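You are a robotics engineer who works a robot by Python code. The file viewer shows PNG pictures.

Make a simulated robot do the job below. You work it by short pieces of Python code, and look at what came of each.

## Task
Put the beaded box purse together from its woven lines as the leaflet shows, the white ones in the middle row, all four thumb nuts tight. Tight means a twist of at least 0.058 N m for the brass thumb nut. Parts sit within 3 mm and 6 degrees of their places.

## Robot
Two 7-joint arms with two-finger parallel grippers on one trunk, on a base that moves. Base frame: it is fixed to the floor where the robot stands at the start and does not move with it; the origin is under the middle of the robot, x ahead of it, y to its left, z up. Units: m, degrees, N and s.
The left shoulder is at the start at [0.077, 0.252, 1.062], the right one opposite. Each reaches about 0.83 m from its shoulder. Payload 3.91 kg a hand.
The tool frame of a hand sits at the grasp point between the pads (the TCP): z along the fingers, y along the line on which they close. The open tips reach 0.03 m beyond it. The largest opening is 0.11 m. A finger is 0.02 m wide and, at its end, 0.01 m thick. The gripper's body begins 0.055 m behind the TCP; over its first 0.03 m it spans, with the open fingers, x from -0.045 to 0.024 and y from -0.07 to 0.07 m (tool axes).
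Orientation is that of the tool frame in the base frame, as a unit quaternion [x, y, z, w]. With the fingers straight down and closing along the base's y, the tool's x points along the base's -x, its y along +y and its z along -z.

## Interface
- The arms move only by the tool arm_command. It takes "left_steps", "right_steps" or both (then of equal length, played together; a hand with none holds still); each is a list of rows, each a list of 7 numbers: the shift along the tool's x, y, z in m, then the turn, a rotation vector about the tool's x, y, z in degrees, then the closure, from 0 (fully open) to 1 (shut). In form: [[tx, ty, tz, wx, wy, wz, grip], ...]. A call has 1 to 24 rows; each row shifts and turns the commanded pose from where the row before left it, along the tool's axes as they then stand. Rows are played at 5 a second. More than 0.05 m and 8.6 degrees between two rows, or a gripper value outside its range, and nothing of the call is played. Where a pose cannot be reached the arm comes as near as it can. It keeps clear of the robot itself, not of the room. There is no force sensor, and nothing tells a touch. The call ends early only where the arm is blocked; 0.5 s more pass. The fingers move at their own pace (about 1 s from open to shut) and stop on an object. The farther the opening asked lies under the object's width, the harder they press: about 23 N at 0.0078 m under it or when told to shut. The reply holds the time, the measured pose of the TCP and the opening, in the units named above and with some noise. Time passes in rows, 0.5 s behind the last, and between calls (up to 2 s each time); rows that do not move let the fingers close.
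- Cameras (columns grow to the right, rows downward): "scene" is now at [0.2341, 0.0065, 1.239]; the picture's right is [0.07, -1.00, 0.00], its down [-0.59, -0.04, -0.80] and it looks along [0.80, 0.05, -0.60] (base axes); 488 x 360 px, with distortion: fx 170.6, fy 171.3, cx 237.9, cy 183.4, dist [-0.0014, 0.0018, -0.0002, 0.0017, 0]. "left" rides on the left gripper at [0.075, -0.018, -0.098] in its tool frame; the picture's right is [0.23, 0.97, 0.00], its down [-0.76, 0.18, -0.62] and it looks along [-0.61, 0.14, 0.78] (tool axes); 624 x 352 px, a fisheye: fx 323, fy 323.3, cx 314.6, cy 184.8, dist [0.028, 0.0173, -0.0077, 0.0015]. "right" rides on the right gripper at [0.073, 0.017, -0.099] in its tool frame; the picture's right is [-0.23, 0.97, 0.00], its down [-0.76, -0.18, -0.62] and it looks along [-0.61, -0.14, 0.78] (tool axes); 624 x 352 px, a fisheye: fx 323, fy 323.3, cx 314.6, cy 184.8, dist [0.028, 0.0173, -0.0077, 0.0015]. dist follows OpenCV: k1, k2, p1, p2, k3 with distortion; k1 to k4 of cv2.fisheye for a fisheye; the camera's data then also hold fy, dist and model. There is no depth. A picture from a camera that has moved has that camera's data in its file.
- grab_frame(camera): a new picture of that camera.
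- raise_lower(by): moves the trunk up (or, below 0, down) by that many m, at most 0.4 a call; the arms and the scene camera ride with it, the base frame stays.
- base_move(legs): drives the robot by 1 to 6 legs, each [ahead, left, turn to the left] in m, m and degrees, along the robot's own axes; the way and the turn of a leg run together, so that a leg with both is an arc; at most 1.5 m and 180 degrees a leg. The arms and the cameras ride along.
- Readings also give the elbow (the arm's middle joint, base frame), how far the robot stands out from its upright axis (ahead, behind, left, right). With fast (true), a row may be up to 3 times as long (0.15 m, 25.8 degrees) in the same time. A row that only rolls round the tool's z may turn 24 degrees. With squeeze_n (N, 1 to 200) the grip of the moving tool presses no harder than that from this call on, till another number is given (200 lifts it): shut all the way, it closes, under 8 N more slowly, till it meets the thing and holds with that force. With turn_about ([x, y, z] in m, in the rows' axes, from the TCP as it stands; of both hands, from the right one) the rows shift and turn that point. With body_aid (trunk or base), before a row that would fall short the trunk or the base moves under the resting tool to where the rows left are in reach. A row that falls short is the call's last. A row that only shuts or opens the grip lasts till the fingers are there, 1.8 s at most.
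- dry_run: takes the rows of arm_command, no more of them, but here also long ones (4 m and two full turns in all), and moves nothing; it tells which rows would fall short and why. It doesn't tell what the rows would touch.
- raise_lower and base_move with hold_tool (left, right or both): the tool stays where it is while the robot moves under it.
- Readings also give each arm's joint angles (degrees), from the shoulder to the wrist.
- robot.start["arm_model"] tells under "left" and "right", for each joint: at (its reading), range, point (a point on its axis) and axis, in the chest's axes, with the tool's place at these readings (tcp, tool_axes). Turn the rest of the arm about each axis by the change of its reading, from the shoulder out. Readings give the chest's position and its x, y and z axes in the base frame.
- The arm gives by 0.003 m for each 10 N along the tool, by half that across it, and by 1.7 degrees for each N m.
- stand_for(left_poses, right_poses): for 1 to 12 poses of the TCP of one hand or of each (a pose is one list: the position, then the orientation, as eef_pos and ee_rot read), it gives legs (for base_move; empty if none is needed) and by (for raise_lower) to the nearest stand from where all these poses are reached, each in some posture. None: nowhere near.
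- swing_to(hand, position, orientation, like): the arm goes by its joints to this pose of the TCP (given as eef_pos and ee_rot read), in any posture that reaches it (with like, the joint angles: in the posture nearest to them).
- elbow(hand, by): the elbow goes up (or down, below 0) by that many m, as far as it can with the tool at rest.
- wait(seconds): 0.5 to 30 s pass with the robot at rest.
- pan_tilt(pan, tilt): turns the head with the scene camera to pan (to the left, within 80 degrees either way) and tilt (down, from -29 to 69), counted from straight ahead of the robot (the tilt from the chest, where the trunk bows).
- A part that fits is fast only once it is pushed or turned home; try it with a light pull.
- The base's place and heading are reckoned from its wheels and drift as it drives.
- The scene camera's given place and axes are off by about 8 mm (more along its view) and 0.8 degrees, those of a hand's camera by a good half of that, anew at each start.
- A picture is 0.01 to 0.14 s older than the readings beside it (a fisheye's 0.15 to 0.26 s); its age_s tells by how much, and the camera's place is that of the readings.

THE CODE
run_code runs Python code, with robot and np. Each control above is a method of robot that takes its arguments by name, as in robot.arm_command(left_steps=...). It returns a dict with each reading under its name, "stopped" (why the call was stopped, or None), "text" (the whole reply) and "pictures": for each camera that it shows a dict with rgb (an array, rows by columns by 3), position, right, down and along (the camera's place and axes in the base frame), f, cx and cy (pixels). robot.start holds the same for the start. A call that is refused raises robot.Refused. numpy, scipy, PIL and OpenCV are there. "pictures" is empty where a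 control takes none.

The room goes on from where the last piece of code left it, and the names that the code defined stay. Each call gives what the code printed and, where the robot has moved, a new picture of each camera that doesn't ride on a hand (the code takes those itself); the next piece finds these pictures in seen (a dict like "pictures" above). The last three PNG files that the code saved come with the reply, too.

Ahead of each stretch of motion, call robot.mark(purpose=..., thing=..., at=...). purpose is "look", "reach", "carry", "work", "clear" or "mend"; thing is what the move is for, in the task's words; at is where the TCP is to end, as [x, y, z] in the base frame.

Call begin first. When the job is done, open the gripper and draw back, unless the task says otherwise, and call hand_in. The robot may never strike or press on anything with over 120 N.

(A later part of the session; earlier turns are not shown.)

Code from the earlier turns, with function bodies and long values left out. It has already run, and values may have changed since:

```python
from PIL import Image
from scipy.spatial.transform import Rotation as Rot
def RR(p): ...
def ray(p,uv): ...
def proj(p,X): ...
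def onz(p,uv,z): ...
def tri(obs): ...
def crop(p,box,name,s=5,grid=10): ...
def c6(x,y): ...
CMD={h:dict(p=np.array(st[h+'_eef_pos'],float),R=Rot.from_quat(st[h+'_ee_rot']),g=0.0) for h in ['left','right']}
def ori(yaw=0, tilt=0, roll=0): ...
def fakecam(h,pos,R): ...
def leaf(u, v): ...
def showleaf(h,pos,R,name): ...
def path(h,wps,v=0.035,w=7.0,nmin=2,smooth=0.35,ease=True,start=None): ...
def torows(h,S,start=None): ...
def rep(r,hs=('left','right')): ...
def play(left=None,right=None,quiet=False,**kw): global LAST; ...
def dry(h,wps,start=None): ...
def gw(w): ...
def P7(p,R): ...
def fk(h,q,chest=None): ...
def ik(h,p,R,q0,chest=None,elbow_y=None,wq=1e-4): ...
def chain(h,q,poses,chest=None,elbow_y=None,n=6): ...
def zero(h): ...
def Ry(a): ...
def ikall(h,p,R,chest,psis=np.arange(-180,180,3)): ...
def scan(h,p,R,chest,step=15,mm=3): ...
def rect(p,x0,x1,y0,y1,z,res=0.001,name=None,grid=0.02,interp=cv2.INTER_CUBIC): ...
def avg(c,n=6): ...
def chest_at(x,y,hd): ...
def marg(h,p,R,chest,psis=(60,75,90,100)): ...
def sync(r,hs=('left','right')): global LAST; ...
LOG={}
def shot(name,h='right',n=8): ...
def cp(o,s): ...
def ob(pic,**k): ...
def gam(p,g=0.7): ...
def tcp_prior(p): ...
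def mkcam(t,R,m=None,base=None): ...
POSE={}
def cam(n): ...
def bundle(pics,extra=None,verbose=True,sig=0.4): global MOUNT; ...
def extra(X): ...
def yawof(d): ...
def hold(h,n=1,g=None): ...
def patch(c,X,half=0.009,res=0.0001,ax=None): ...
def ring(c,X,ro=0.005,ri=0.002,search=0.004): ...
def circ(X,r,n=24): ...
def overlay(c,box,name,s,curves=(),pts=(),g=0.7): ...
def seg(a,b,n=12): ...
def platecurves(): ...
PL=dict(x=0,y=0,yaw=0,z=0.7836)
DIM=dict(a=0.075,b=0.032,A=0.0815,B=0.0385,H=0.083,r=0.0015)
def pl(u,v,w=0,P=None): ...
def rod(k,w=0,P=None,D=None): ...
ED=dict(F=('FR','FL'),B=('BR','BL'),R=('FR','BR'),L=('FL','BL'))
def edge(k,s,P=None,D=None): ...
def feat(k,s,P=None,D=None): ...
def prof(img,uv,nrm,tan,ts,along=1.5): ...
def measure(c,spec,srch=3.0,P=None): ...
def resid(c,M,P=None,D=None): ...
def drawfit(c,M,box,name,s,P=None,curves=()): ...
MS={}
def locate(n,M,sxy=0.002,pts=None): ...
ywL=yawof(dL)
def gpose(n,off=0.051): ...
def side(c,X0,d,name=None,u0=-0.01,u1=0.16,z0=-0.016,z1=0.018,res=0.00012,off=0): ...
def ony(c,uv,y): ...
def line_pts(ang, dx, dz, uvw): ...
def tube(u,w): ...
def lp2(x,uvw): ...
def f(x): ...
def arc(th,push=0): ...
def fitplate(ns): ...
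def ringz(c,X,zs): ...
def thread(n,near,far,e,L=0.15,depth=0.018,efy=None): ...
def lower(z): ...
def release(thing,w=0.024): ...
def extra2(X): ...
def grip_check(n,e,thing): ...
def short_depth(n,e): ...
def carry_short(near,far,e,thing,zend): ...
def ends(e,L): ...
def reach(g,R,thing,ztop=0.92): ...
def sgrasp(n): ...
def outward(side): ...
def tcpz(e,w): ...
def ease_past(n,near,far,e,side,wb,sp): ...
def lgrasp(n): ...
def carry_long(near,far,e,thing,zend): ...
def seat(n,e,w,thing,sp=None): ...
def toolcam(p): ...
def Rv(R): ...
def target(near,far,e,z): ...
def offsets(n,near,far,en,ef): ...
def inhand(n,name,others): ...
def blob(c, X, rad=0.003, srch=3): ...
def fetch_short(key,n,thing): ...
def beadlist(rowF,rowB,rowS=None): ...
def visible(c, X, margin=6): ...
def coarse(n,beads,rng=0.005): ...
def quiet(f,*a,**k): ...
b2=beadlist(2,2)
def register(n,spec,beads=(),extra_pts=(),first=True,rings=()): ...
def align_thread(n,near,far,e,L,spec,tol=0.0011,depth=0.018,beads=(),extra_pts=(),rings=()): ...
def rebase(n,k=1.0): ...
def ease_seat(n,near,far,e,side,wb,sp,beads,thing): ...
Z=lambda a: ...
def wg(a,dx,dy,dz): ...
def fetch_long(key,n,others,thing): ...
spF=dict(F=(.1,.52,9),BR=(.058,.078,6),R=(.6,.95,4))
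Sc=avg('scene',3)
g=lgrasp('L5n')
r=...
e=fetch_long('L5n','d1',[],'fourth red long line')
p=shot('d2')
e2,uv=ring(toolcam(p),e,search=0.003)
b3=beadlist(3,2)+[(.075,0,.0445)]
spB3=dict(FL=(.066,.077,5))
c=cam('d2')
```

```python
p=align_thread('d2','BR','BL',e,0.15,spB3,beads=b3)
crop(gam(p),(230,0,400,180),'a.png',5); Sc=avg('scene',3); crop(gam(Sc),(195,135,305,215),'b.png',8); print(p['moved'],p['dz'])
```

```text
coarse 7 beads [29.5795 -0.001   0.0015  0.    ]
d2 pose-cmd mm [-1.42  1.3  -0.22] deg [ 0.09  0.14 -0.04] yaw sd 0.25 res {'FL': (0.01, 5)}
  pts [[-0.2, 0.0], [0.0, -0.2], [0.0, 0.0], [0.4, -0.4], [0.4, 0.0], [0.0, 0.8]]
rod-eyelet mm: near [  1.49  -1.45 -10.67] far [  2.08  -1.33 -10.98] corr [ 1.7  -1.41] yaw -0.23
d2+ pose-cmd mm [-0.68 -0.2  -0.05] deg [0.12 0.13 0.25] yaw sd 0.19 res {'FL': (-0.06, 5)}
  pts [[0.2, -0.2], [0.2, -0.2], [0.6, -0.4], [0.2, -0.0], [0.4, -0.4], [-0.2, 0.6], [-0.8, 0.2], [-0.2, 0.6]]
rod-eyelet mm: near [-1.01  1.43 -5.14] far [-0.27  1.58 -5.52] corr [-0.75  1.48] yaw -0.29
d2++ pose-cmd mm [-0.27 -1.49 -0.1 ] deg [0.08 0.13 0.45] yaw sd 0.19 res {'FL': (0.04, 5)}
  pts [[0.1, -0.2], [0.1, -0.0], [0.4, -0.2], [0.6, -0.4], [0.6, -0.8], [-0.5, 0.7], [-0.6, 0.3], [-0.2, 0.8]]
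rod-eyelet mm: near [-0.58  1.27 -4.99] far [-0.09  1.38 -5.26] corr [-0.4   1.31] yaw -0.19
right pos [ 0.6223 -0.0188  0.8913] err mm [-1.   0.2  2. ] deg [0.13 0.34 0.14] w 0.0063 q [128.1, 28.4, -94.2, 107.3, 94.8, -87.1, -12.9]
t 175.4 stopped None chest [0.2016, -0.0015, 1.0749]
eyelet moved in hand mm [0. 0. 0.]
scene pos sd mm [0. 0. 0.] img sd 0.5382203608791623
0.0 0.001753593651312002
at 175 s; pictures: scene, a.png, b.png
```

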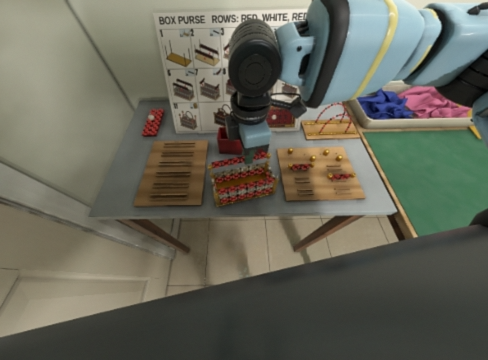

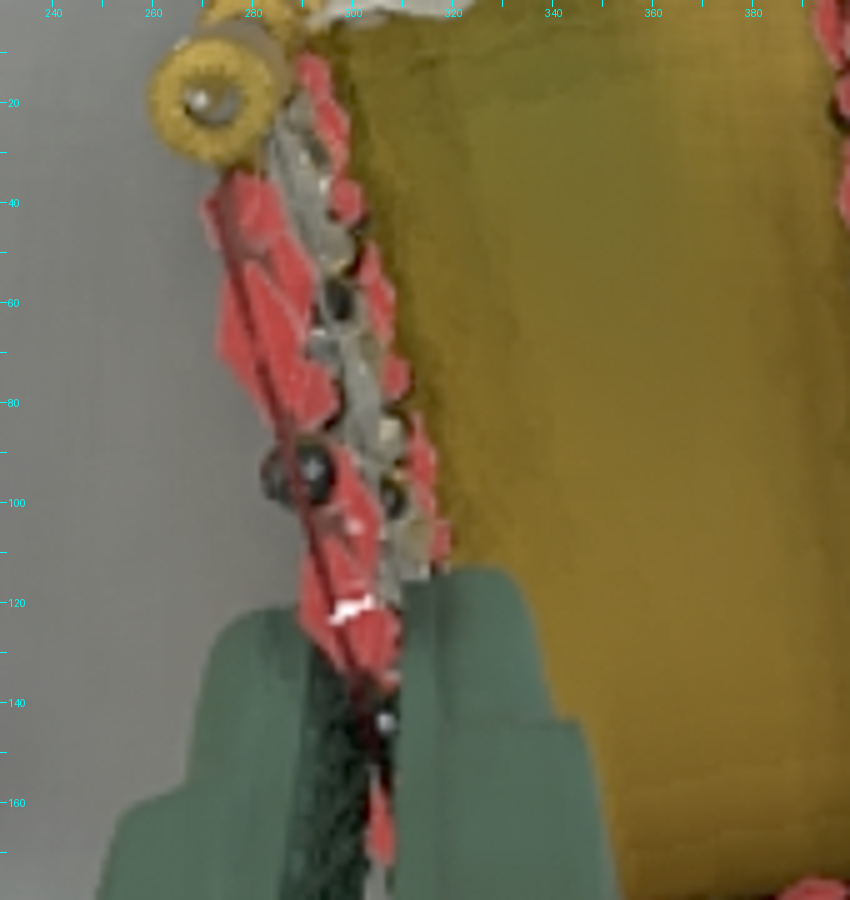

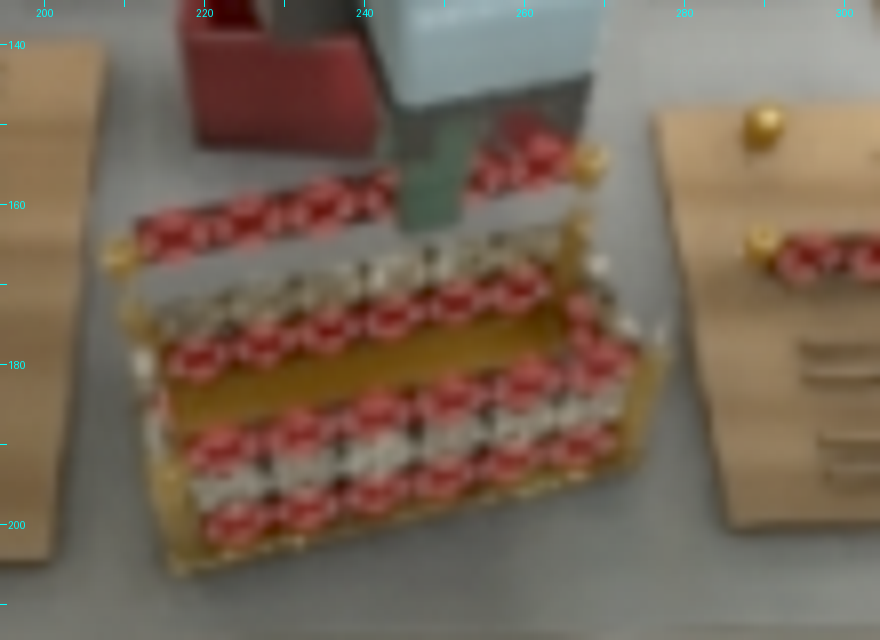

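```python
p=seat('d3',e,0.048,'fourth red long line'); shot('d3r')
e=fetch_short('S3r','e1','third red short line')
carry_short('FR','BR',e,'third red short line',0.872)
p=shot('e2'); e2,uv=ring(toolcam(p),e,search=0.003); print(e,e2)
b3=beadlist(3,3)
specR3=dict(F=(.03,.33,8),R=(.62,.92,5),BL=(.067,.079,5),FL=(.067,.079,5))
register('e2',specR3,b3[:5],rings=[('FR',0.060)]); offsets('e2','FR','BR',*ends(e,0.064)); drawfit(cam('e2'),MS['e2'],(240,0,610,160),'a.png',4,curves=[circ(rod('FR',.06),.0051)])
def cmp_inhand(ns,e,name,box=(260,50,320,160),s=7):
    ims=[overlay(toolcam(LOG[n]),box,name,s,[circ(e,.0051),circ(e,.0021)],g=0.6) for n in ns]
    W=Image.new('RGB',(ims[0].width*len(ims),ims[0].height))
    for k,i in enumerate(ims): W.paste(i,(k*i.width,0))
    W.save(name)
cmp_inhand(('e1c','e2'),e,'b.png')
```

```text
right pos [ 0.6235 -0.0189  0.8725] err mm [ 0.2  0.1 -0.4] deg [0.13 0.34 0.14] w 0.0063 q [128.2, 28.3, -96.3, 107.5, 94.0, -85.0, -12.8]
t 176.5 stopped None chest [0.2021, -0.002, 1.0705]
dz mm 0.1 eyelet moved in hand mm [-0.1  0.1  0. ]
right pos [ 0.6384 -0.1703  0.822 ] err mm [-0.3 -0.2 -2. ] deg [-0.08 -0.08  0.29] w 0.0241 q [123.7, 52.8, -100.4, 116.8, 86.4, -81.4, -15.7]
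t 179.7 stopped None chest [0.2007, -0.0019, 1.0719]
arrival [ 0.0347 -0.0005  0.0155]
open: eyelet in hand [ 0.0347 -0.0005  0.0155]
width 0.0064
right pos [ 0.6389 -0.1689  0.8409] err mm [ 0.2  1.2 -1.1] deg [-0.08 -0.08  0.29] w 0.0063 q [125.3, 53.0, -98.9, 117.1, 88.4, -83.3, -16.0]
t 181.7 stopped None chest [0.2008, -0.0019, 1.0719]
shut [ 0.0342 -0.001   0.0155] lifted [ 0.0343 -0.0006  0.0155] shift px [ 0.9686 -0.4964] iou 0.76
depth 0.013699999999999966 [ 0.0347 -0.0005  0.0155] [-0.0303 -0.0009  0.0155]
right pos [ 0.6039 -0.0788  0.9038] err mm [-1.6  0.8 -0.4] deg [ 0.13 -0.1   0.08] w 0.0063 q [133.2, 39.1, -96.7, 117.8, 97.5, -86.2, 75.8]
t 184.7 stopped None chest [0.2008, -0.0019, 1.072]
[ 0.0346 -0.0004  0.0146] [0.0358 0.0003 0.0146]
coarse 5 beads [35.5352 -0.0005  0.001   0.    ]
e2 pose-cmd mm [-1.15  0.99  0.51] deg [ 0.08 -0.08  0.33] yaw sd 0.08 res {'BL': (-0.24, 4), 'F': (-0.05, 8), 'FL': (0.07, 5), 'R': (0.98, 1)}
  pts [[0.9, -0.8], [0.4, -1.2], [0.4, -1.0], [1.1, -0.6], [0.3, -1.2], [-0.1, 0.2]]
rod-eyelet mm: near [  0.98  -0.41 -11.46] far [  1.19  -1.41 -11.56] corr [ 1.09 -0.95] yaw -0.91
at 185 s; pictures: scene, a.png, b.png
```

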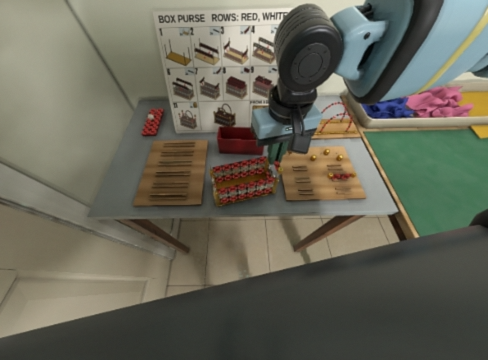

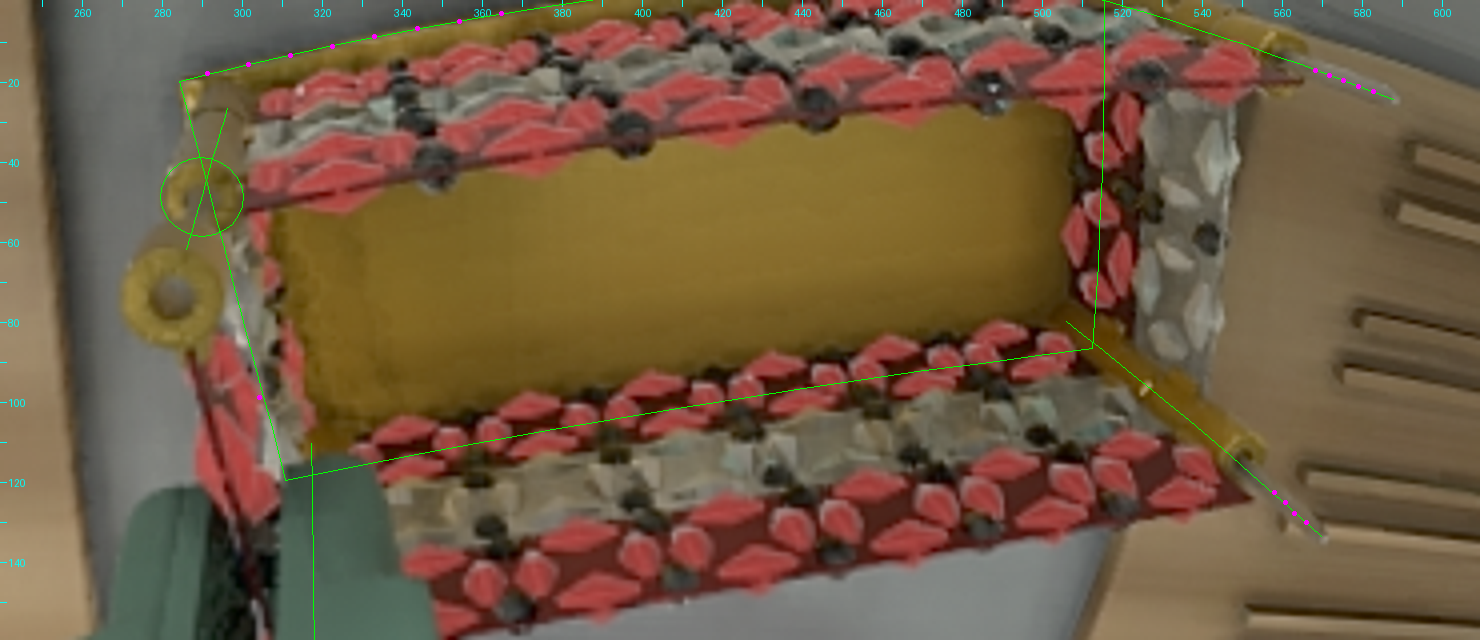

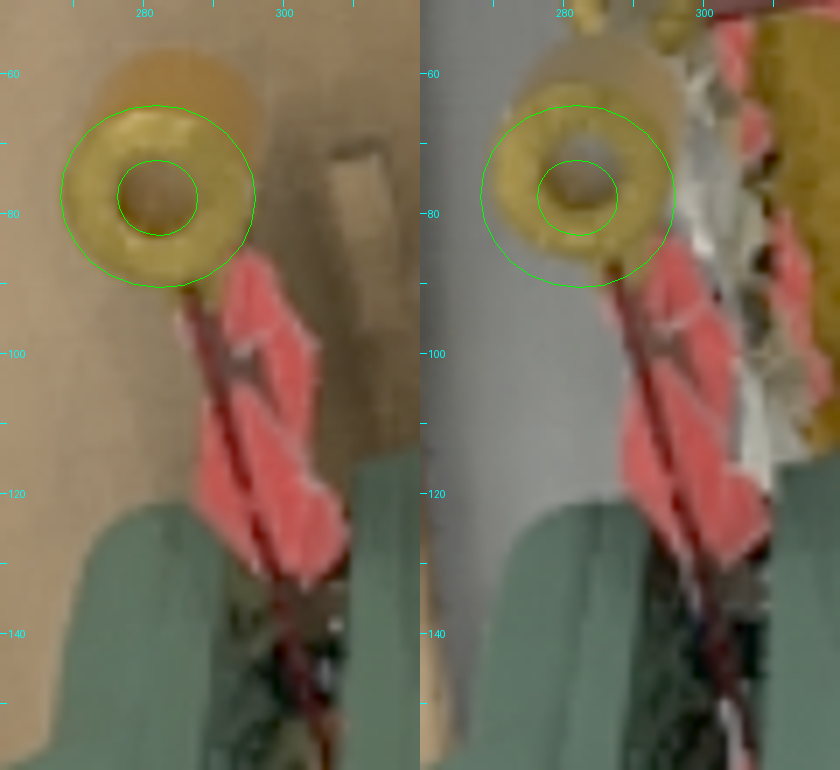

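```python
import inspect
print(e, ED)
p=shot('e3'); crop(gam(p,0.7),(0,0,624,352),'a.png',2,grid=20)
cmp_inhand(['e1c','e2','e3'],e,'b.png')
```

```text
[ 0.0346 -0.0004  0.0146] {'F': ('FR', 'FL'), 'B': ('BR', 'BL'), 'R': ('FR', 'BR'), 'L': ('FL', 'BL')}
at 185 s; pictures: a.png, b.png
```

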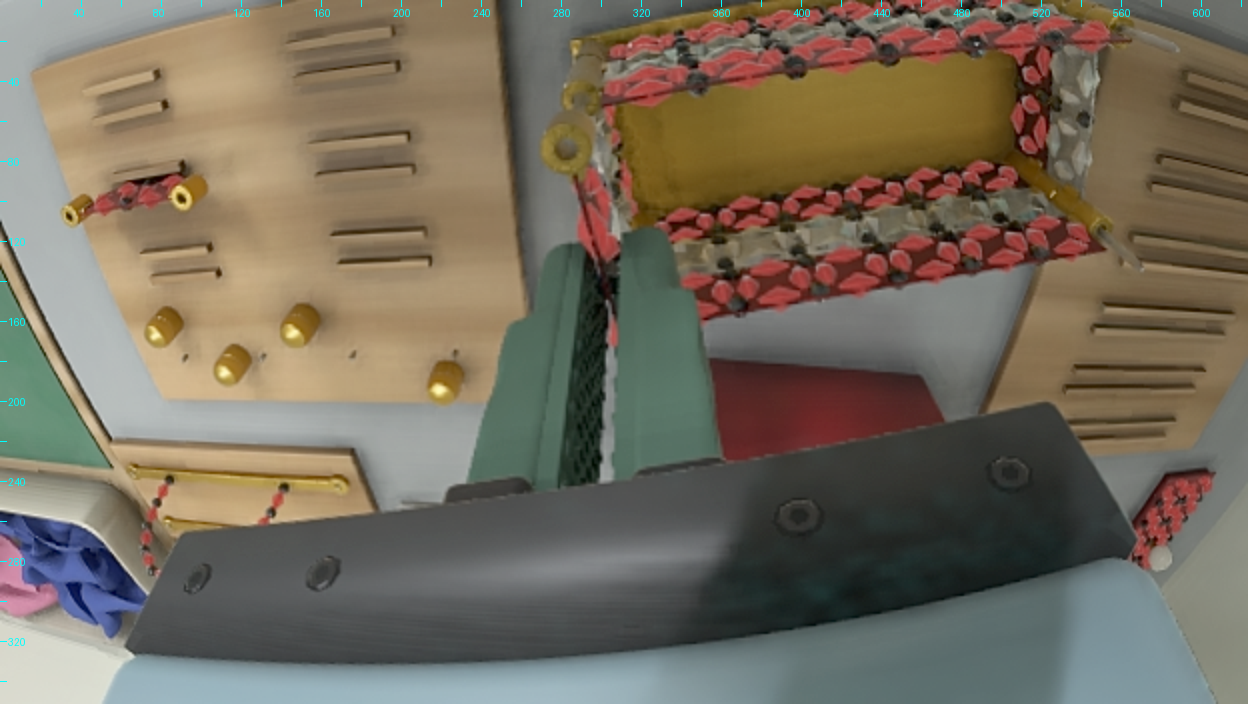

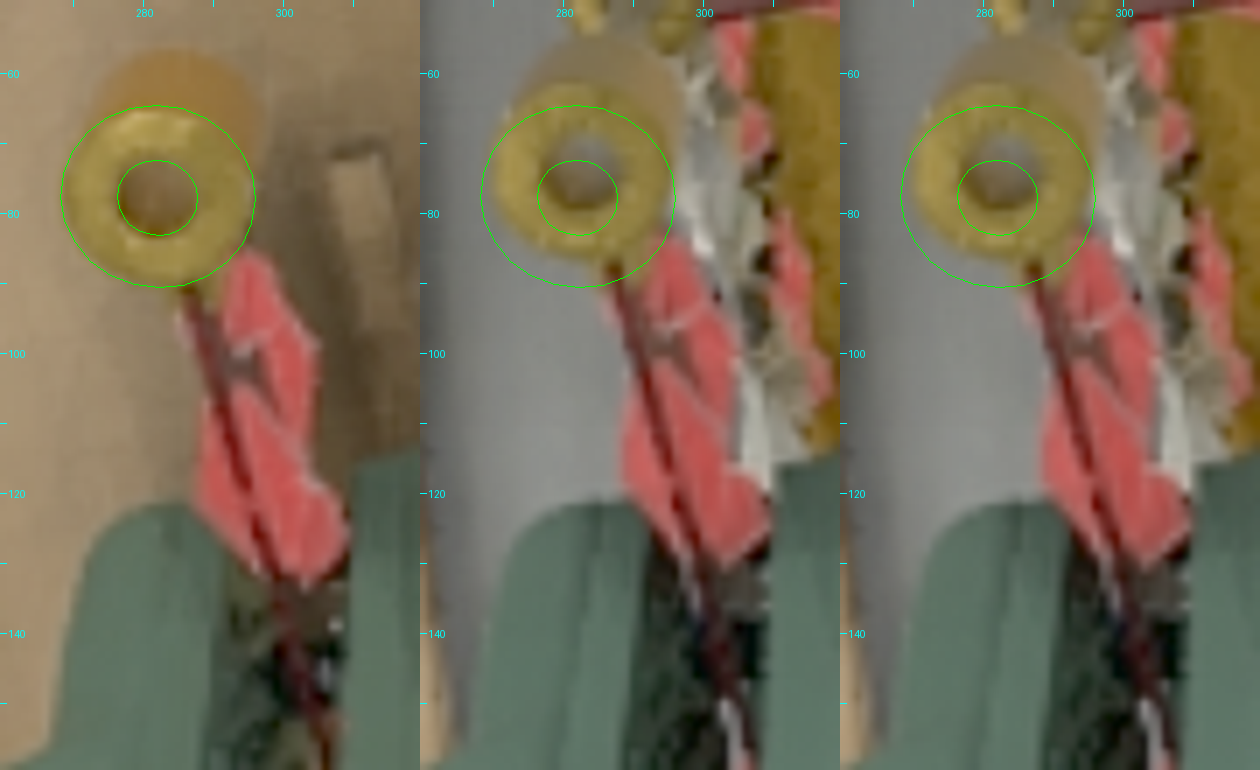

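```python
TILT=ori(0).inv()*ori(0,-2.3)
e=TILT.apply([0.0356,0.0002,0.0161]); e,uv=ring(toolcam(LOG['e3']),e,search=0.002); print(e,uv)
POSE['e3']=POSE['e2']
register('e3',specR3,b3[:5],rings=[('FR',0.060)])
t,R=POSE['e3']; zh=PL['z']+DIM['H']+e[2]+0.012+0.005
tt,RR_=target(rod('FR'),rod('BR'),e*[1,0,1],zh)
# pose offset (true - cmd)
dp=t-LOG['e3']['cmd']['p']; dyaw=(R*LOG['e3']['cmd']['R'].inv()).as_rotvec(degrees=True)[2]
c0=tt-dp*[1,1,0]; Rn=Rot.from_euler('z',-dyaw,degrees=True)*RR_
print(c0,CMD['right']['p'],(Rn*CMD['right']['R'].inv()).as_rotvec(degrees=True))
robot.mark(purpose='carry',thing='third red short line',at=[c0[0],c0[1],tcpz(e,0.060)])
play(right=path('right',[(c0,Rn,None)],v=0.005,w=2))
p=shot('e4'); POSE['e4']=(c0+dp,Rot.from_euler('z',dyaw,degrees=True)*Rn)
register('e4',specR3,b3[:5],rings=[('FR',0.060)]); offsets('e4','FR','BR',*ends(e,0.064))
print(ring(toolcam(p),e,search=0.002))
drawfit(cam('e4'),MS['e4'],(240,0,624,170),'a.png',3)
```

```text
[ 0.036  -0.0001  0.0147] [282.6781  74.2259]
coarse 5 beads [35.4287 -0.0005  0.001   0.    ]
e3 pose-cmd mm [-1.14  0.93  0.56] deg [ 0.08 -0.08  0.34] yaw sd 0.08 res {'BL': (-0.23, 4), 'F': (-0.09, 8), 'FL': (0.07, 5), 'R': (1.1, 1)}
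  pts [[0.9, -0.8], [0.7, -1.2], [0.4, -1.0], [1.2, -0.6], [0.3, -1.2], [-0.1, 0.2]]
[ 0.6081 -0.0802  0.8983] [ 0.6055 -0.0796  0.9042] [-0.4659  2.2523 -0.3363]
right pos [ 0.6057 -0.0793  0.899 ] err mm [-2.4  0.9  0.7] deg [-0.01  0.12  0.07] w 0.0063 q [132.2, 38.6, -96.8, 115.5, 99.1, -86.8, 74.3]
t 185.8 stopped None chest [0.2008, -0.002, 1.072]
coarse 5 beads [36.3127  0.0005 -0.      0.5   ]
e4 pose-cmd mm [-1.04 -0.04  0.49] deg [-0.01  0.03  0.42] yaw sd 0.08 res {'BL': (-0.07, 4), 'F': (-0.05, 8), 'R': (-0.35, 2)}
  pts [[1.4, -1.2], [0.4, -1.6], [-0.0, -1.5], [0.4, -1.1], [-0.3, -1.3], [-0.0, 0.3]]
rod-eyelet mm: near [-0.12  1.14 -5.52] far [-0.07  0.89 -5.47] corr [-0.09  1.  ] yaw -0.22
(array([ 0.036 , -0.0002,  0.0147]), array([282.4172,  74.2887]))
at 186 s; pictures: scene, a.png
```

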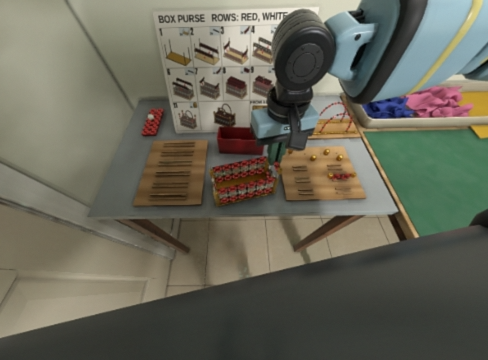

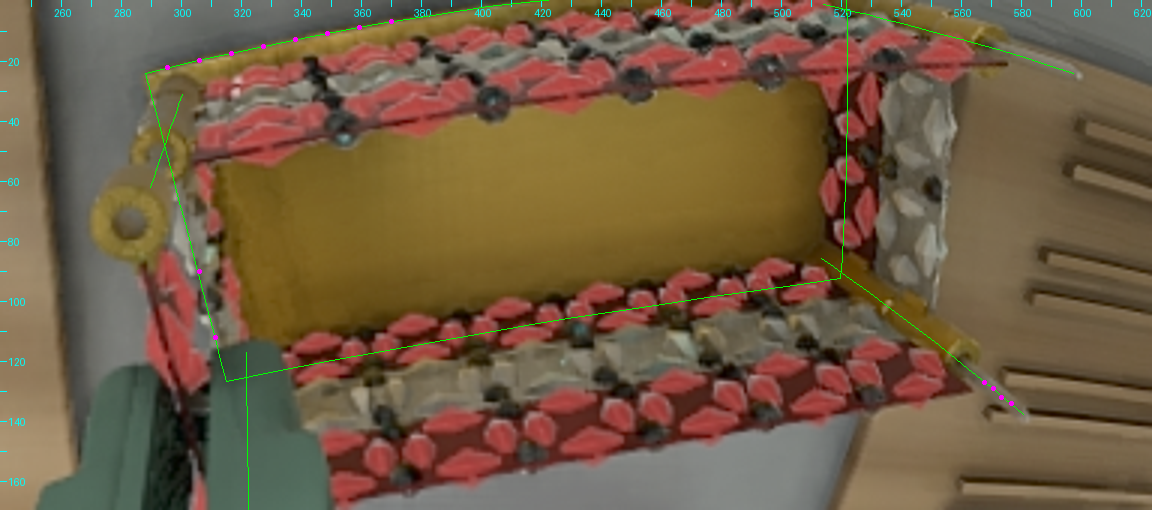

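```python
p=align_thread('e4','FR','BR',e,0.064,specR3,tol=0.0014,depth=0.007,beads=b3[:5],rings=[('FR',0.060)])
print(p['moved'],p['dz'])
n='e4t'; POSE[n]=(POSE['e4'][0]+CMD['right']['p']-LOG['e4']['cmd']['p'],POSE['e4'][1])
register(n,specR3,b3[:5]); offsets(n,'FR','BR',*ends(e,0.064))
drawfit(cam(n),MS[n],(240,0,624,170),'a.png',3)
crop(gam(p,0.6),(255,10,345,130),'b.png',7)
```

```text
coarse 5 beads [36.3127  0.0005 -0.      0.5   ]
e4 pose-cmd mm [-1.04 -0.04  0.49] deg [-0.01  0.03  0.42] yaw sd 0.08 res {'BL': (-0.07, 4), 'F': (-0.05, 8), 'R': (-0.35, 2)}
  pts [[1.4, -1.2], [0.4, -1.6], [-0.0, -1.5], [0.4, -1.1], [-0.3, -1.3], [-0.0, 0.3]]
rod-eyelet mm: near [-0.12  1.14 -5.52] far [-0.07  0.89 -5.47] corr [-0.09  1.  ] yaw -0.22
right pos [ 0.6078 -0.0795  0.8858] err mm [-0.2 -0.3 -0.5] deg [-0.12  0.11  0.3 ] w 0.0063 q [130.7, 38.4, -98.2, 115.4, 97.3, -85.3, 74.3]
t 186.8 stopped None chest [0.2017, -0.0021, 1.0757]
eyelet moved in hand mm [-0.1  0.   0. ]
0.00010000000000000286 -0.0006572106869666139
coarse 5 beads [35.3629  0.001   0.001   0.5   ]
e4t pose-cmd mm [-0.48  0.27 -0.31] deg [-0.01  0.04  0.49] yaw sd 0.08 res {'BL': (-0.22, 4), 'F': (-0.1, 8), 'FL': (0.12, 5), 'R': (0.93, 4)}
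  pts [[0.2, -1.0], [-0.0, -1.2], [0.5, -1.2], [1.1, -0.8], [0.7, -1.0]]
rod-eyelet mm: near [-0.56 -0.27  7.29] far [-0.55 -0.35  7.33] corr [-0.55 -0.32] yaw -0.07
at 187 s; pictures: scene, a.png, b.png
```

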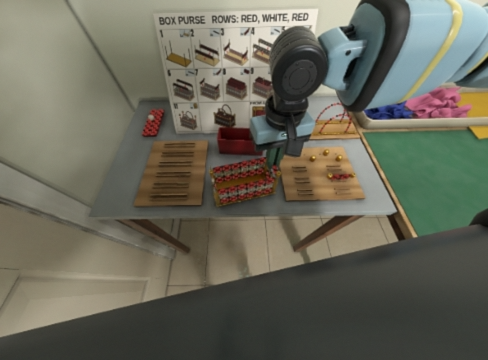

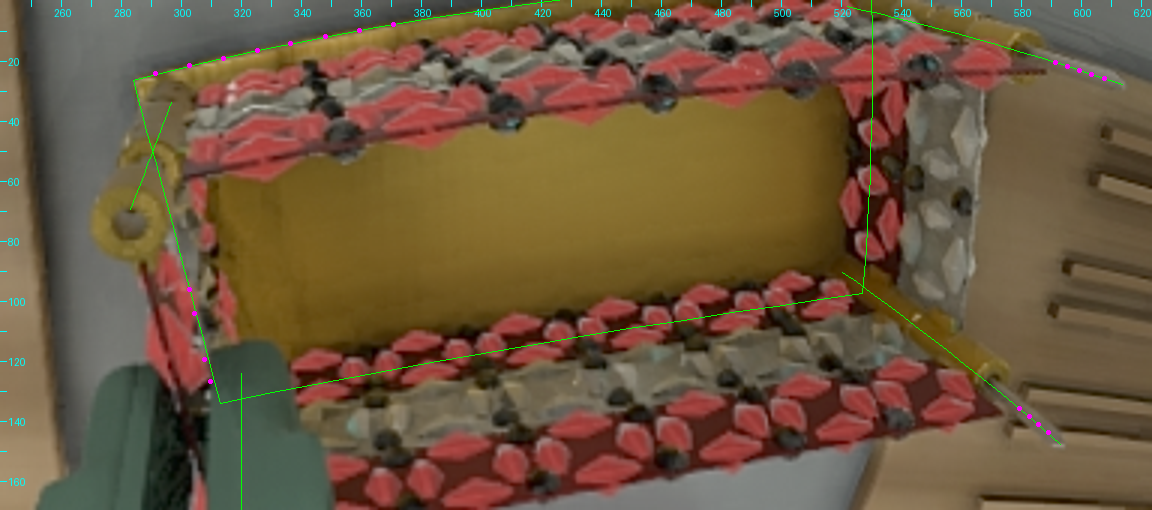

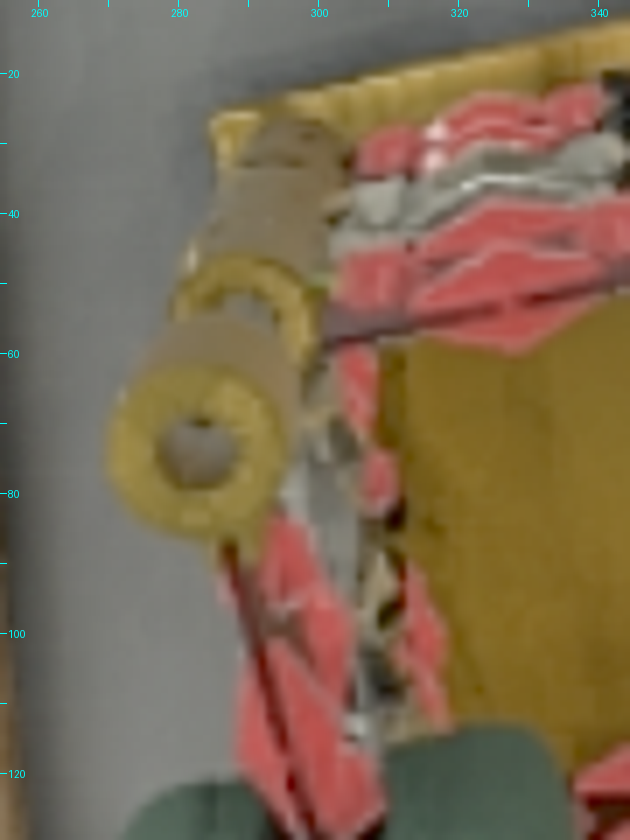

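```python
ok=ease_seat('e4t','FR','BR',e,'R',0.048,specR3,b3[:5],'third red short line'); print(ok)
n='e4tr' if ok else ('e4ts' if 'e4ts' in LOG else 'e4tp')
crop(gam(LOG[n],0.7),(220,0,624,200),'a.png',3)
```

```text
coarse 5 beads [35.3629  0.001   0.001   0.5   ]
e4t pose-cmd mm [-0.48  0.27 -0.31] deg [-0.01  0.04  0.49] yaw sd 0.08 res {'BL': (-0.22, 4), 'F': (-0.1, 8), 'FL': (0.12, 5), 'R': (0.93, 4)}
  pts [[0.2, -1.0], [-0.0, -1.2], [0.5, -1.2], [1.1, -0.8], [0.7, -1.0]]
rod-eyelet mm: near [-0.56 -0.27  7.29] far [-0.55 -0.35  7.33] corr [-0.55 -0.32] yaw -0.07
right pos [ 0.6073 -0.0798  0.8823] err mm [-0.3  0.5  4.4] deg [ 0.06  0.47 -0.1 ] w 0.0063 q [130.3, 38.4, -98.3, 115.4, 97.0, -85.1, 74.7]
t 188.0 stopped None chest [0.2012, -0.0021, 1.0758]
z err mm 4.0
HELD UP
False
at 188 s; pictures: scene, a.png
```

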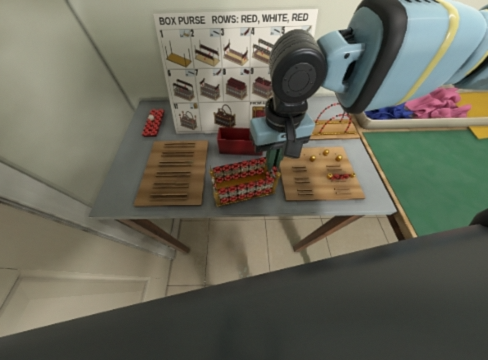

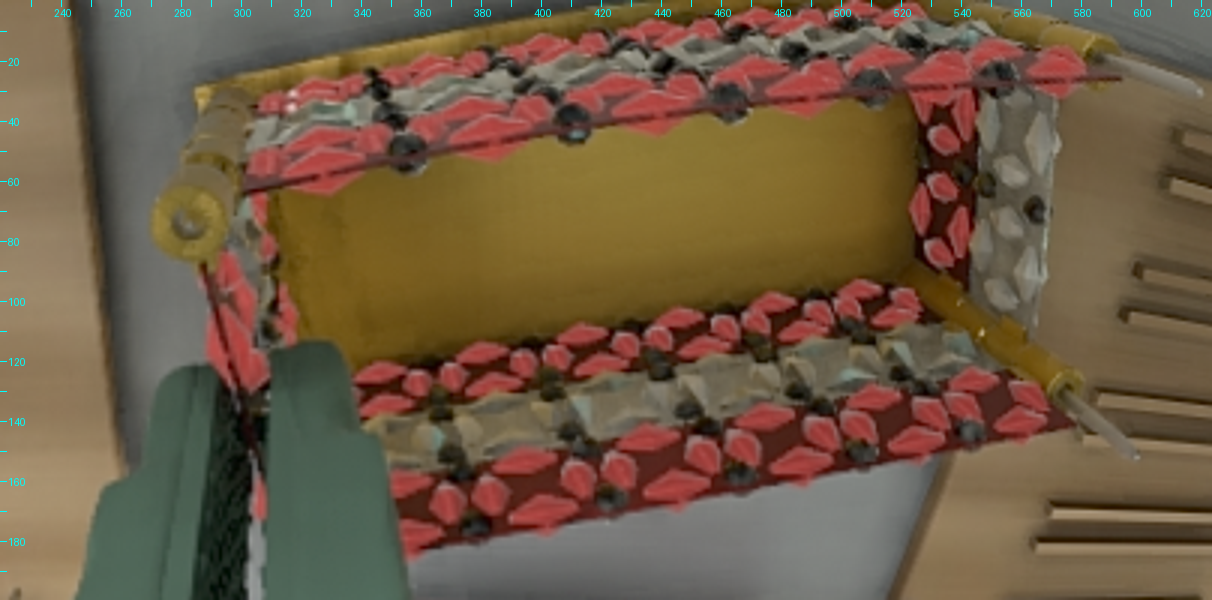

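```python
n='e4tp'; p=LOG[n]
POSE[n]=(POSE['e4t'][0]+[0,0,-0.0035],POSE['e4t'][1])
register(n,specR3,b3[:5]); offsets(n,'FR','BR',*ends(e,0.064))
print(ring(toolcam(p),e,search=0.002))
c=cam(n)
overlay(c,(260,30,320,110),'b.png',11,[circ(rod('FR',0.072),0.0051),circ(rod('FR',0.082),0.0015)],[rod('FR',0.083),pl(-0.075+0.0051,-0.032,0.072)],g=0.6)
crop(gam(p,0.6),(260,30,320,110),'a.png',11)
print(CMD['right']['p'],outward('R'))
```

```text
coarse 5 beads [36.0251  0.0005  0.002   0.5   ]
e4tp pose-cmd mm [-0.86  1.12  3.28] deg [0.1  0.21 0.29] yaw sd 0.08 res {'BL': (-0.27, 5), 'F': (-0.09, 8), 'FL': (0.14, 5), 'R': (0.35, 2)}
  pts [[0.4, -1.3], [0.6, -1.2], [1.0, -1.0], [1.8, -0.8], [1.4, -1.2]]
rod-eyelet mm: near [ 0.33 -0.24 11.94] far [ 0.28 -0.02 12.16] corr [ 0.3  -0.11] yaw 0.2
(array([ 0.0359, -0.0002,  0.0147]), array([282.4891,  74.5389]))
[ 0.6076 -0.0803  0.8779] [ 0.2054 -0.9787 -0.    ]
at 188 s; pictures: b.png, a.png
```

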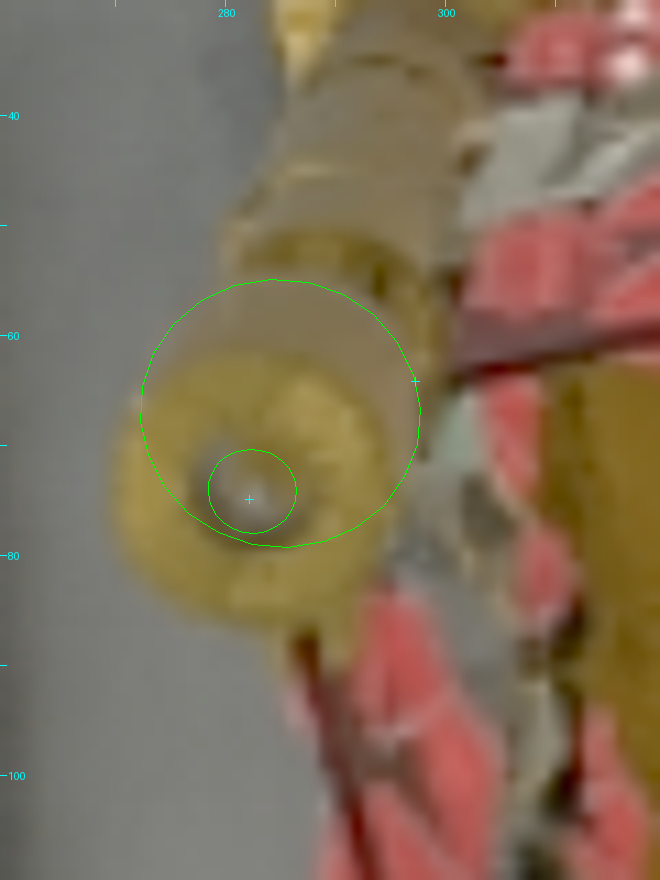

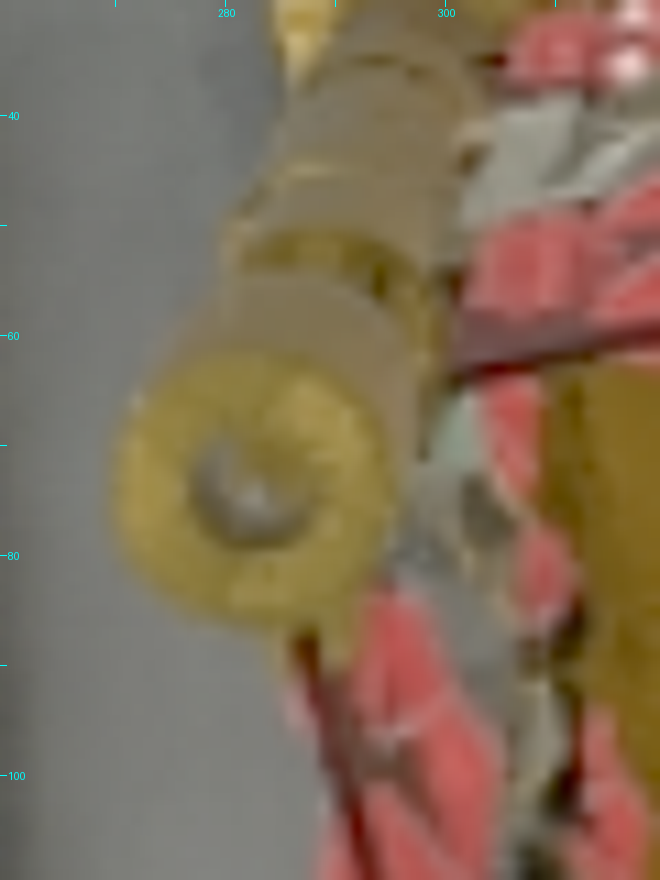

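```python
for n,p in LOG.items():
    if 'cmd' not in p or p.get('hand')!='right': continue
    t,R=tcp_prior(p); d=(t-p['cmd']['p'])*1.5e3; 
    if d[2]>1.5:
        Rc=p['cmd']['R']; print(n,np.round(p['cmd']['p'],4),'d(tool)',np.round(Rc.inv().apply(d),1),'rot(tool)',np.round((Rc.inv()*R).as_rotvec(degrees=True)*1.5,2),'yaw',round(yawof(-Rc.apply([1,0,0])),1),'tilt',round(np.degrees(np.arcsin(-Rc.apply([1,0,0])[2])),1))
c=cam('e4tp'); overlay(c,(260,30,320,110),'b.png',11,[circ(rod('FR',0.060),0.0051),circ(rod('FR',0.048),0.0051)],[],g=0.6)
c=cam('e3'); overlay(c,(270,20,320,80),'a.png',11,[circ(rod('FR',0.060),0.0051),circ(rod('FR',0.060),0.0015)],[],g=0.6)
```

```text
B [0.56  0.158 0.9  ] d(tool) [ 0.1  0.8 -1.8] rot(tool) [ 0.14  0.27 -0.11] yaw 90.0 tilt -0.0
K [ 0.6653 -0.0478  0.8267] d(tool) [-1.5  0.  -3.4] rot(tool) [ 0.17 -0.11 -0.2 ] yaw 93.0 tilt -0.0
Rs [ 0.6013 -0.0841  0.8232] d(tool) [-0.2  1.1 -7.2] rot(tool) [-0.02  0.09 -0.27] yaw 8.7 tilt -0.0
Vp [0.5743 0.0656 0.8306] d(tool) [ 0.6  1.1 -1.7] rot(tool) [-0.05  0.17  0.12] yaw 9.5 tilt -0.0
Vs [0.5743 0.0656 0.8239] d(tool) [-1.1  1.4 -1.7] rot(tool) [-0.03  0.21  0.03] yaw 9.5 tilt -0.0
W3 [ 0.6    -0.0861  0.829 ] d(tool) [ 0.7  1.3 -5.3] rot(tool) [-0.18  0.33 -0.1 ] yaw 9.4 tilt -0.0
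W4 [ 0.5979 -0.0865  0.8376] d(tool) [-0.4  0.7 -1.7] rot(tool) [-0.25  0.21 -0.16] yaw 9.4 tilt 5.4
W6 [ 0.5981 -0.0875  0.8246] d(tool) [ 0.5  0.5 -2.2] rot(tool) [-0.37  0.18 -0.22] yaw 9.4 tilt 5.4
Xc [0.6006 0.1737 0.8425] d(tool) [-0.8  0.7 -1.6] rot(tool) [ 0.   -0.01 -0.08] yaw 88.5 tilt -0.0
Y+ [ 0.5562 -0.0395  0.9109] d(tool) [-0.1  0.2 -1.9] rot(tool) [ 0.14 -0.17  0.14] yaw 99.8 tilt -0.0
Y2 [ 0.6196 -0.03    0.9184] d(tool) [-1.6  1.4 -2.2] rot(tool) [-0.12  0.02  0.21] yaw 100.2 tilt 8.0
Y2+ [ 0.6216 -0.0282  0.9104] d(tool) [-0.1  0.5 -2.4] rot(tool) [-0.19  0.03  0.1 ] yaw 99.7 tilt 8.0
Y2+t [ 0.6212 -0.0278  0.8894] d(tool) [-1.   1.8 -2. ] rot(tool) [-0.21  0.09 -0.15] yaw 99.5 tilt 8.0
a2+t [ 0.6006 -0.0864  0.8762] d(tool) [ 0.6  0.2 -2.1] rot(tool) [-0.03  0.3   0.14] yaw 9.4 tilt -0.0
a4p [ 0.6005 -0.0885  0.8544] d(tool) [ 1.2  0.  -1.6] rot(tool) [-0.01  0.18  0.2 ] yaw 9.3 tilt -0.0
b10 [0.5766 0.0679 0.8485] d(tool) [ 0.1  0.1 -3.1] rot(tool) [0.11 0.43 0.14] yaw 12.0 tilt -2.0
b1b [ 0.5619 -0.2696  0.824 ] d(tool) [ 0.1  1.5 -2.3] rot(tool) [-0.04 -0.02 -0.01] yaw 89.6 tilt -0.0
b4 [0.5775 0.0609 0.8658] d(tool) [ 1.   0.1 -1.5] rot(tool) [0.15 0.18 0.03] yaw 9.3 tilt -0.0
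b4p [0.5781 0.0613 0.8557] d(tool) [ 1.7  0.8 -5.7] rot(tool) [ 0.06 -0.39  0.1 ] yaw 9.8 tilt -0.0
b5 [0.5772 0.0637 0.8562] d(tool) [ 2.1 -0.4 -4.7] rot(tool) [ 0.29 -0.35  0.16] yaw 10.2 tilt -0.0
b6 [0.5789 0.0639 0.858 ] d(tool) [ 1.9  0.7 -2. ] rot(tool) [-0.02  0.24  0.04] yaw 10.2 tilt 1.6
b7 [0.5749 0.0633 0.8572] d(tool) [-1.1  1.7 -2.8] rot(tool) [-0.07 -0.21  0.21] yaw 10.2 tilt 1.6
b8 [0.5753 0.067  0.8556] d(tool) [ 0.6 -1.5 -4.6] rot(tool) [-0.04 -0.19  0.37] yaw 12.2 tilt 1.6
b9 [0.5766 0.0679 0.8564] d(tool) [-0.1 -0.5 -1.5] rot(tool) [-0.22 -0.22  0.06] yaw 12.0 tilt -2.0
d2++t [ 0.6233 -0.019   0.8893] d(tool) [-0.2  1.2 -1.8] rot(tool) [-0.25 -0.13 -0.18] yaw 101.1 tilt -0.0
e4tp [ 0.6076 -0.0803  0.8779] d(tool) [ 1.1  0.7 -3.8] rot(tool) [-0.1   0.45  0.11] yaw 11.2 tilt -2.3
at 188 s; pictures: b.png, a.png
```

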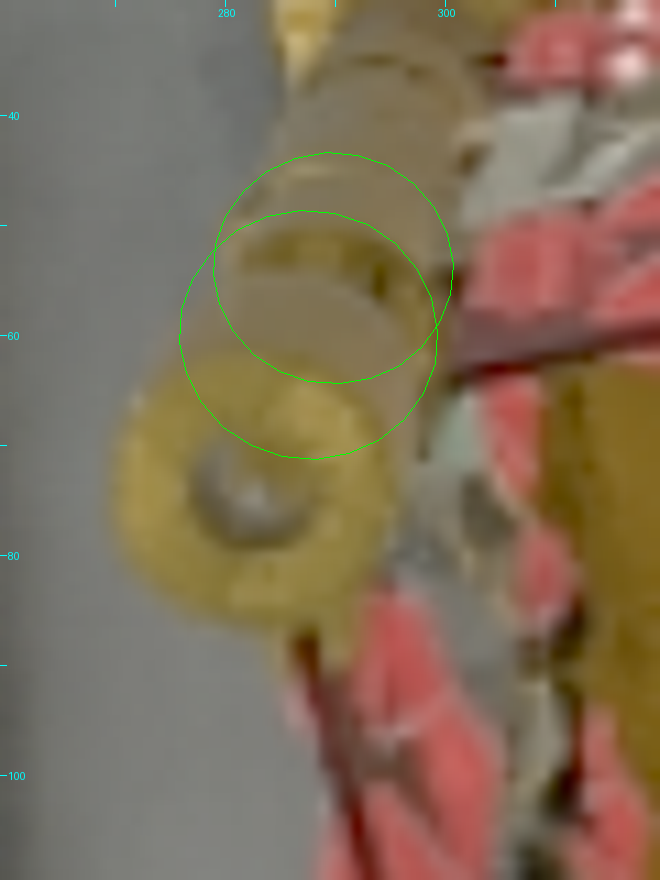

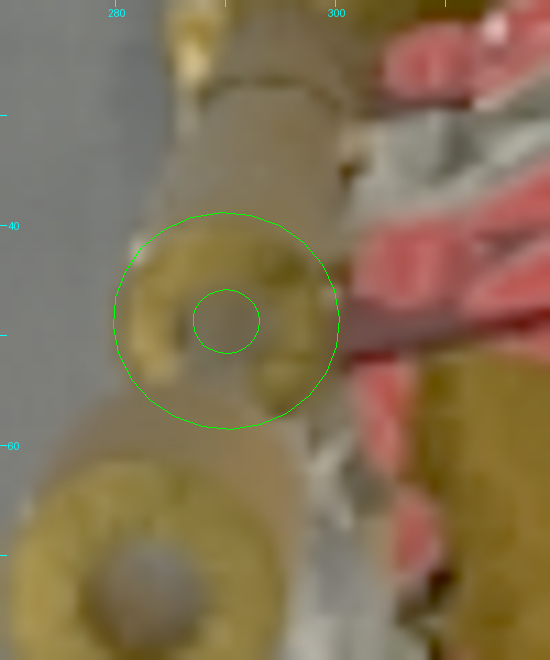

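```python
robot.mark(purpose='mend',thing='third red short line',at=[0.608,-0.080,tcpz(e,0.060)])
bk=pl(0,1)-pl(0,0)
Rn=CMD['right']['R']*(ori(0,-2.3).inv()*ori(0,-1.1))
c0=CMD['right']['p'].copy(); c0[2]=0.8838; c1=c0+0.0006*bk; c2=c1.copy(); c2[2]=tcpz(e,0.048+0.0195)
r=play(right=path('right',[(c0,None,None),(c1,Rn,None)],v=0.004,w=1.2,smooth=0.1)+path('right',[(c2,None,None)],v=0.003,start=dict(p=c1,R=Rn,g=1.0)))
def give(n):
    p=LOG[n]; t,R=tcp_prior(p); Rc=p['cmd']['R']; d=Rc.inv().apply((t-p['cmd']['p'])*1.5e3); print(n,'d(tool)',np.round(d,1),'rot(tool)',np.round((Rc.inv()*R).as_rotvec(degrees=True)*1.5,2)); return -d[2]*1e-3
p=shot('e5'); dz=give('e5')
if dz<0.0022:
    z=tcpz(e,0.0606); lower(z); p=shot('e6'); dz=give('e6')
crop(gam(p,0.6),(260,30,320,110),'a.png',11)
```

```text
right pos [ 0.6076 -0.0797  0.8828] err mm [-0.6  0.5  5. ] deg [-0.07 -0.53 -0.09] w 0.0063 q [130.4, 38.7, -98.3, 116.6, 95.1, -84.7, 75.8]
t 189.7 stopped None chest [0.2, -0.0015, 1.075]
e5 d(tool) [ 0.9  0.7 -5.1] rot(tool) [ 0.17 -0.39  0.1 ]
at 190 s; pictures: scene, a.png
```

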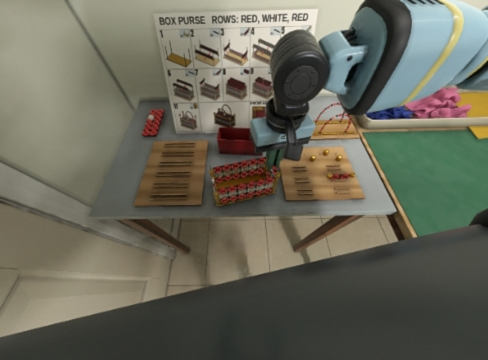

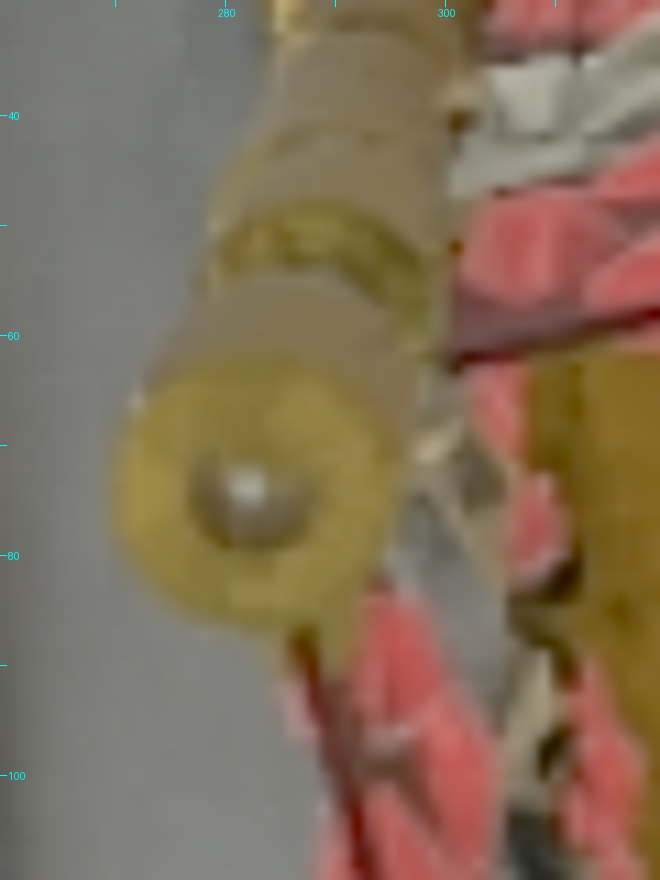

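```python
c0=CMD['right']['p'].copy(); c0[2]=0.8826; c1=c0-0.0010*bk; c2=c1.copy(); c2[2]=tcpz(e,0.048+0.0200); Rn=CMD['right']['R']
r=play(right=path('right',[(c0,None,None),(c1,Rn,None)],v=0.004,w=1.2,smooth=0.1)+path('right',[(c2,None,None)],v=0.003,start=dict(p=c1,R=Rn,g=1.0)))
p=shot('e6'); dz=give('e6')
if dz<0.0022:
    z=tcpz(e,0.0606); lower(z); p=shot('e7'); dz=give('e7')
crop(gam(p,0.6),(260,30,320,110),'a.png',11)
```

```text
right pos [ 0.6068 -0.0798  0.8827] err mm [-0.4  0.6  4.4] deg [-0.07 -0.53 -0.09] w 0.0063 q [130.3, 38.8, -98.1, 116.9, 95.0, -84.8, 76.1]
t 191.2 stopped None chest [0.2004, -0.0015, 1.075]
e6 d(tool) [ 0.2  0.8 -4.4] rot(tool) [ 0.17 -0.42  0.15]
at 191 s; pictures: scene, a.png
```

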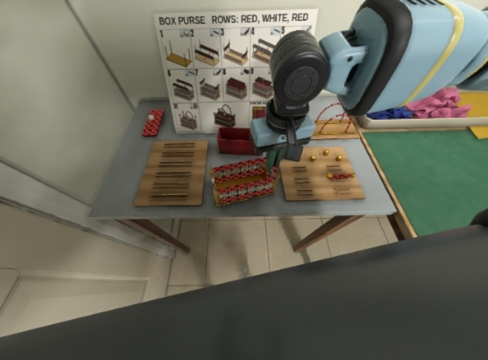

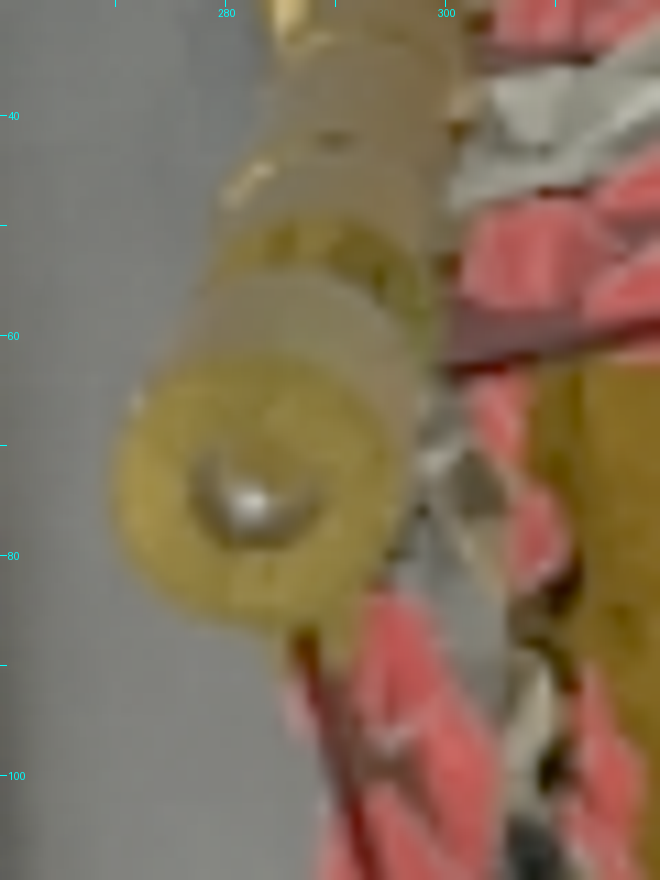

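```python
Rn=CMD['right']['R']*(ori(0,-1.1).inv()*ori(0,-2.0))
c0=CMD['right']['p'].copy(); c0[2]=0.8812; c1=c0+0.0002*outward('R'); c2=c1.copy(); c2[2]=0.8790
r=play(right=path('right',[(c0,None,None),(c1,Rn,None),(c2,None,None)],v=0.003,w=0.5,smooth=0.1))
p=shot('e7'); dz=give('e7')
if dz<0.0020:
    z=tcpz(e,0.0606); lower(z); p=shot('e8'); dz=give('e8')
crop(gam(p,0.6),(260,30,320,110),'a.png',11)
```

```text
right pos [ 0.6065 -0.0799  0.8802] err mm [-0.7  0.7  1.2] deg [ 0.22 -0.25  0.02] w 0.0063 q [129.8, 38.8, -98.1, 116.3, 95.7, -84.8, 75.2]
t 192.6 stopped None chest [0.2015, -0.0017, 1.0755]
e7 d(tool) [ 0.7  0.3 -1.3] rot(tool) [-0.1  -0.24  0.01]
right pos [ 0.6064 -0.0807  0.8718] err mm [-0.8 -0.1  0.9] deg [ 0.08 -0.03 -0.09] w 0.0063 q [128.9, 38.7, -98.5, 116.1, 94.8, -84.3, 75.4]
t 193.5 stopped None chest [0.2015, -0.0019, 1.0755]
e8 d(tool) [ 0.4  0.6 -0.6] rot(tool) [-0.08 -0.03  0.13]
at 193 s; pictures: scene, a.png
```

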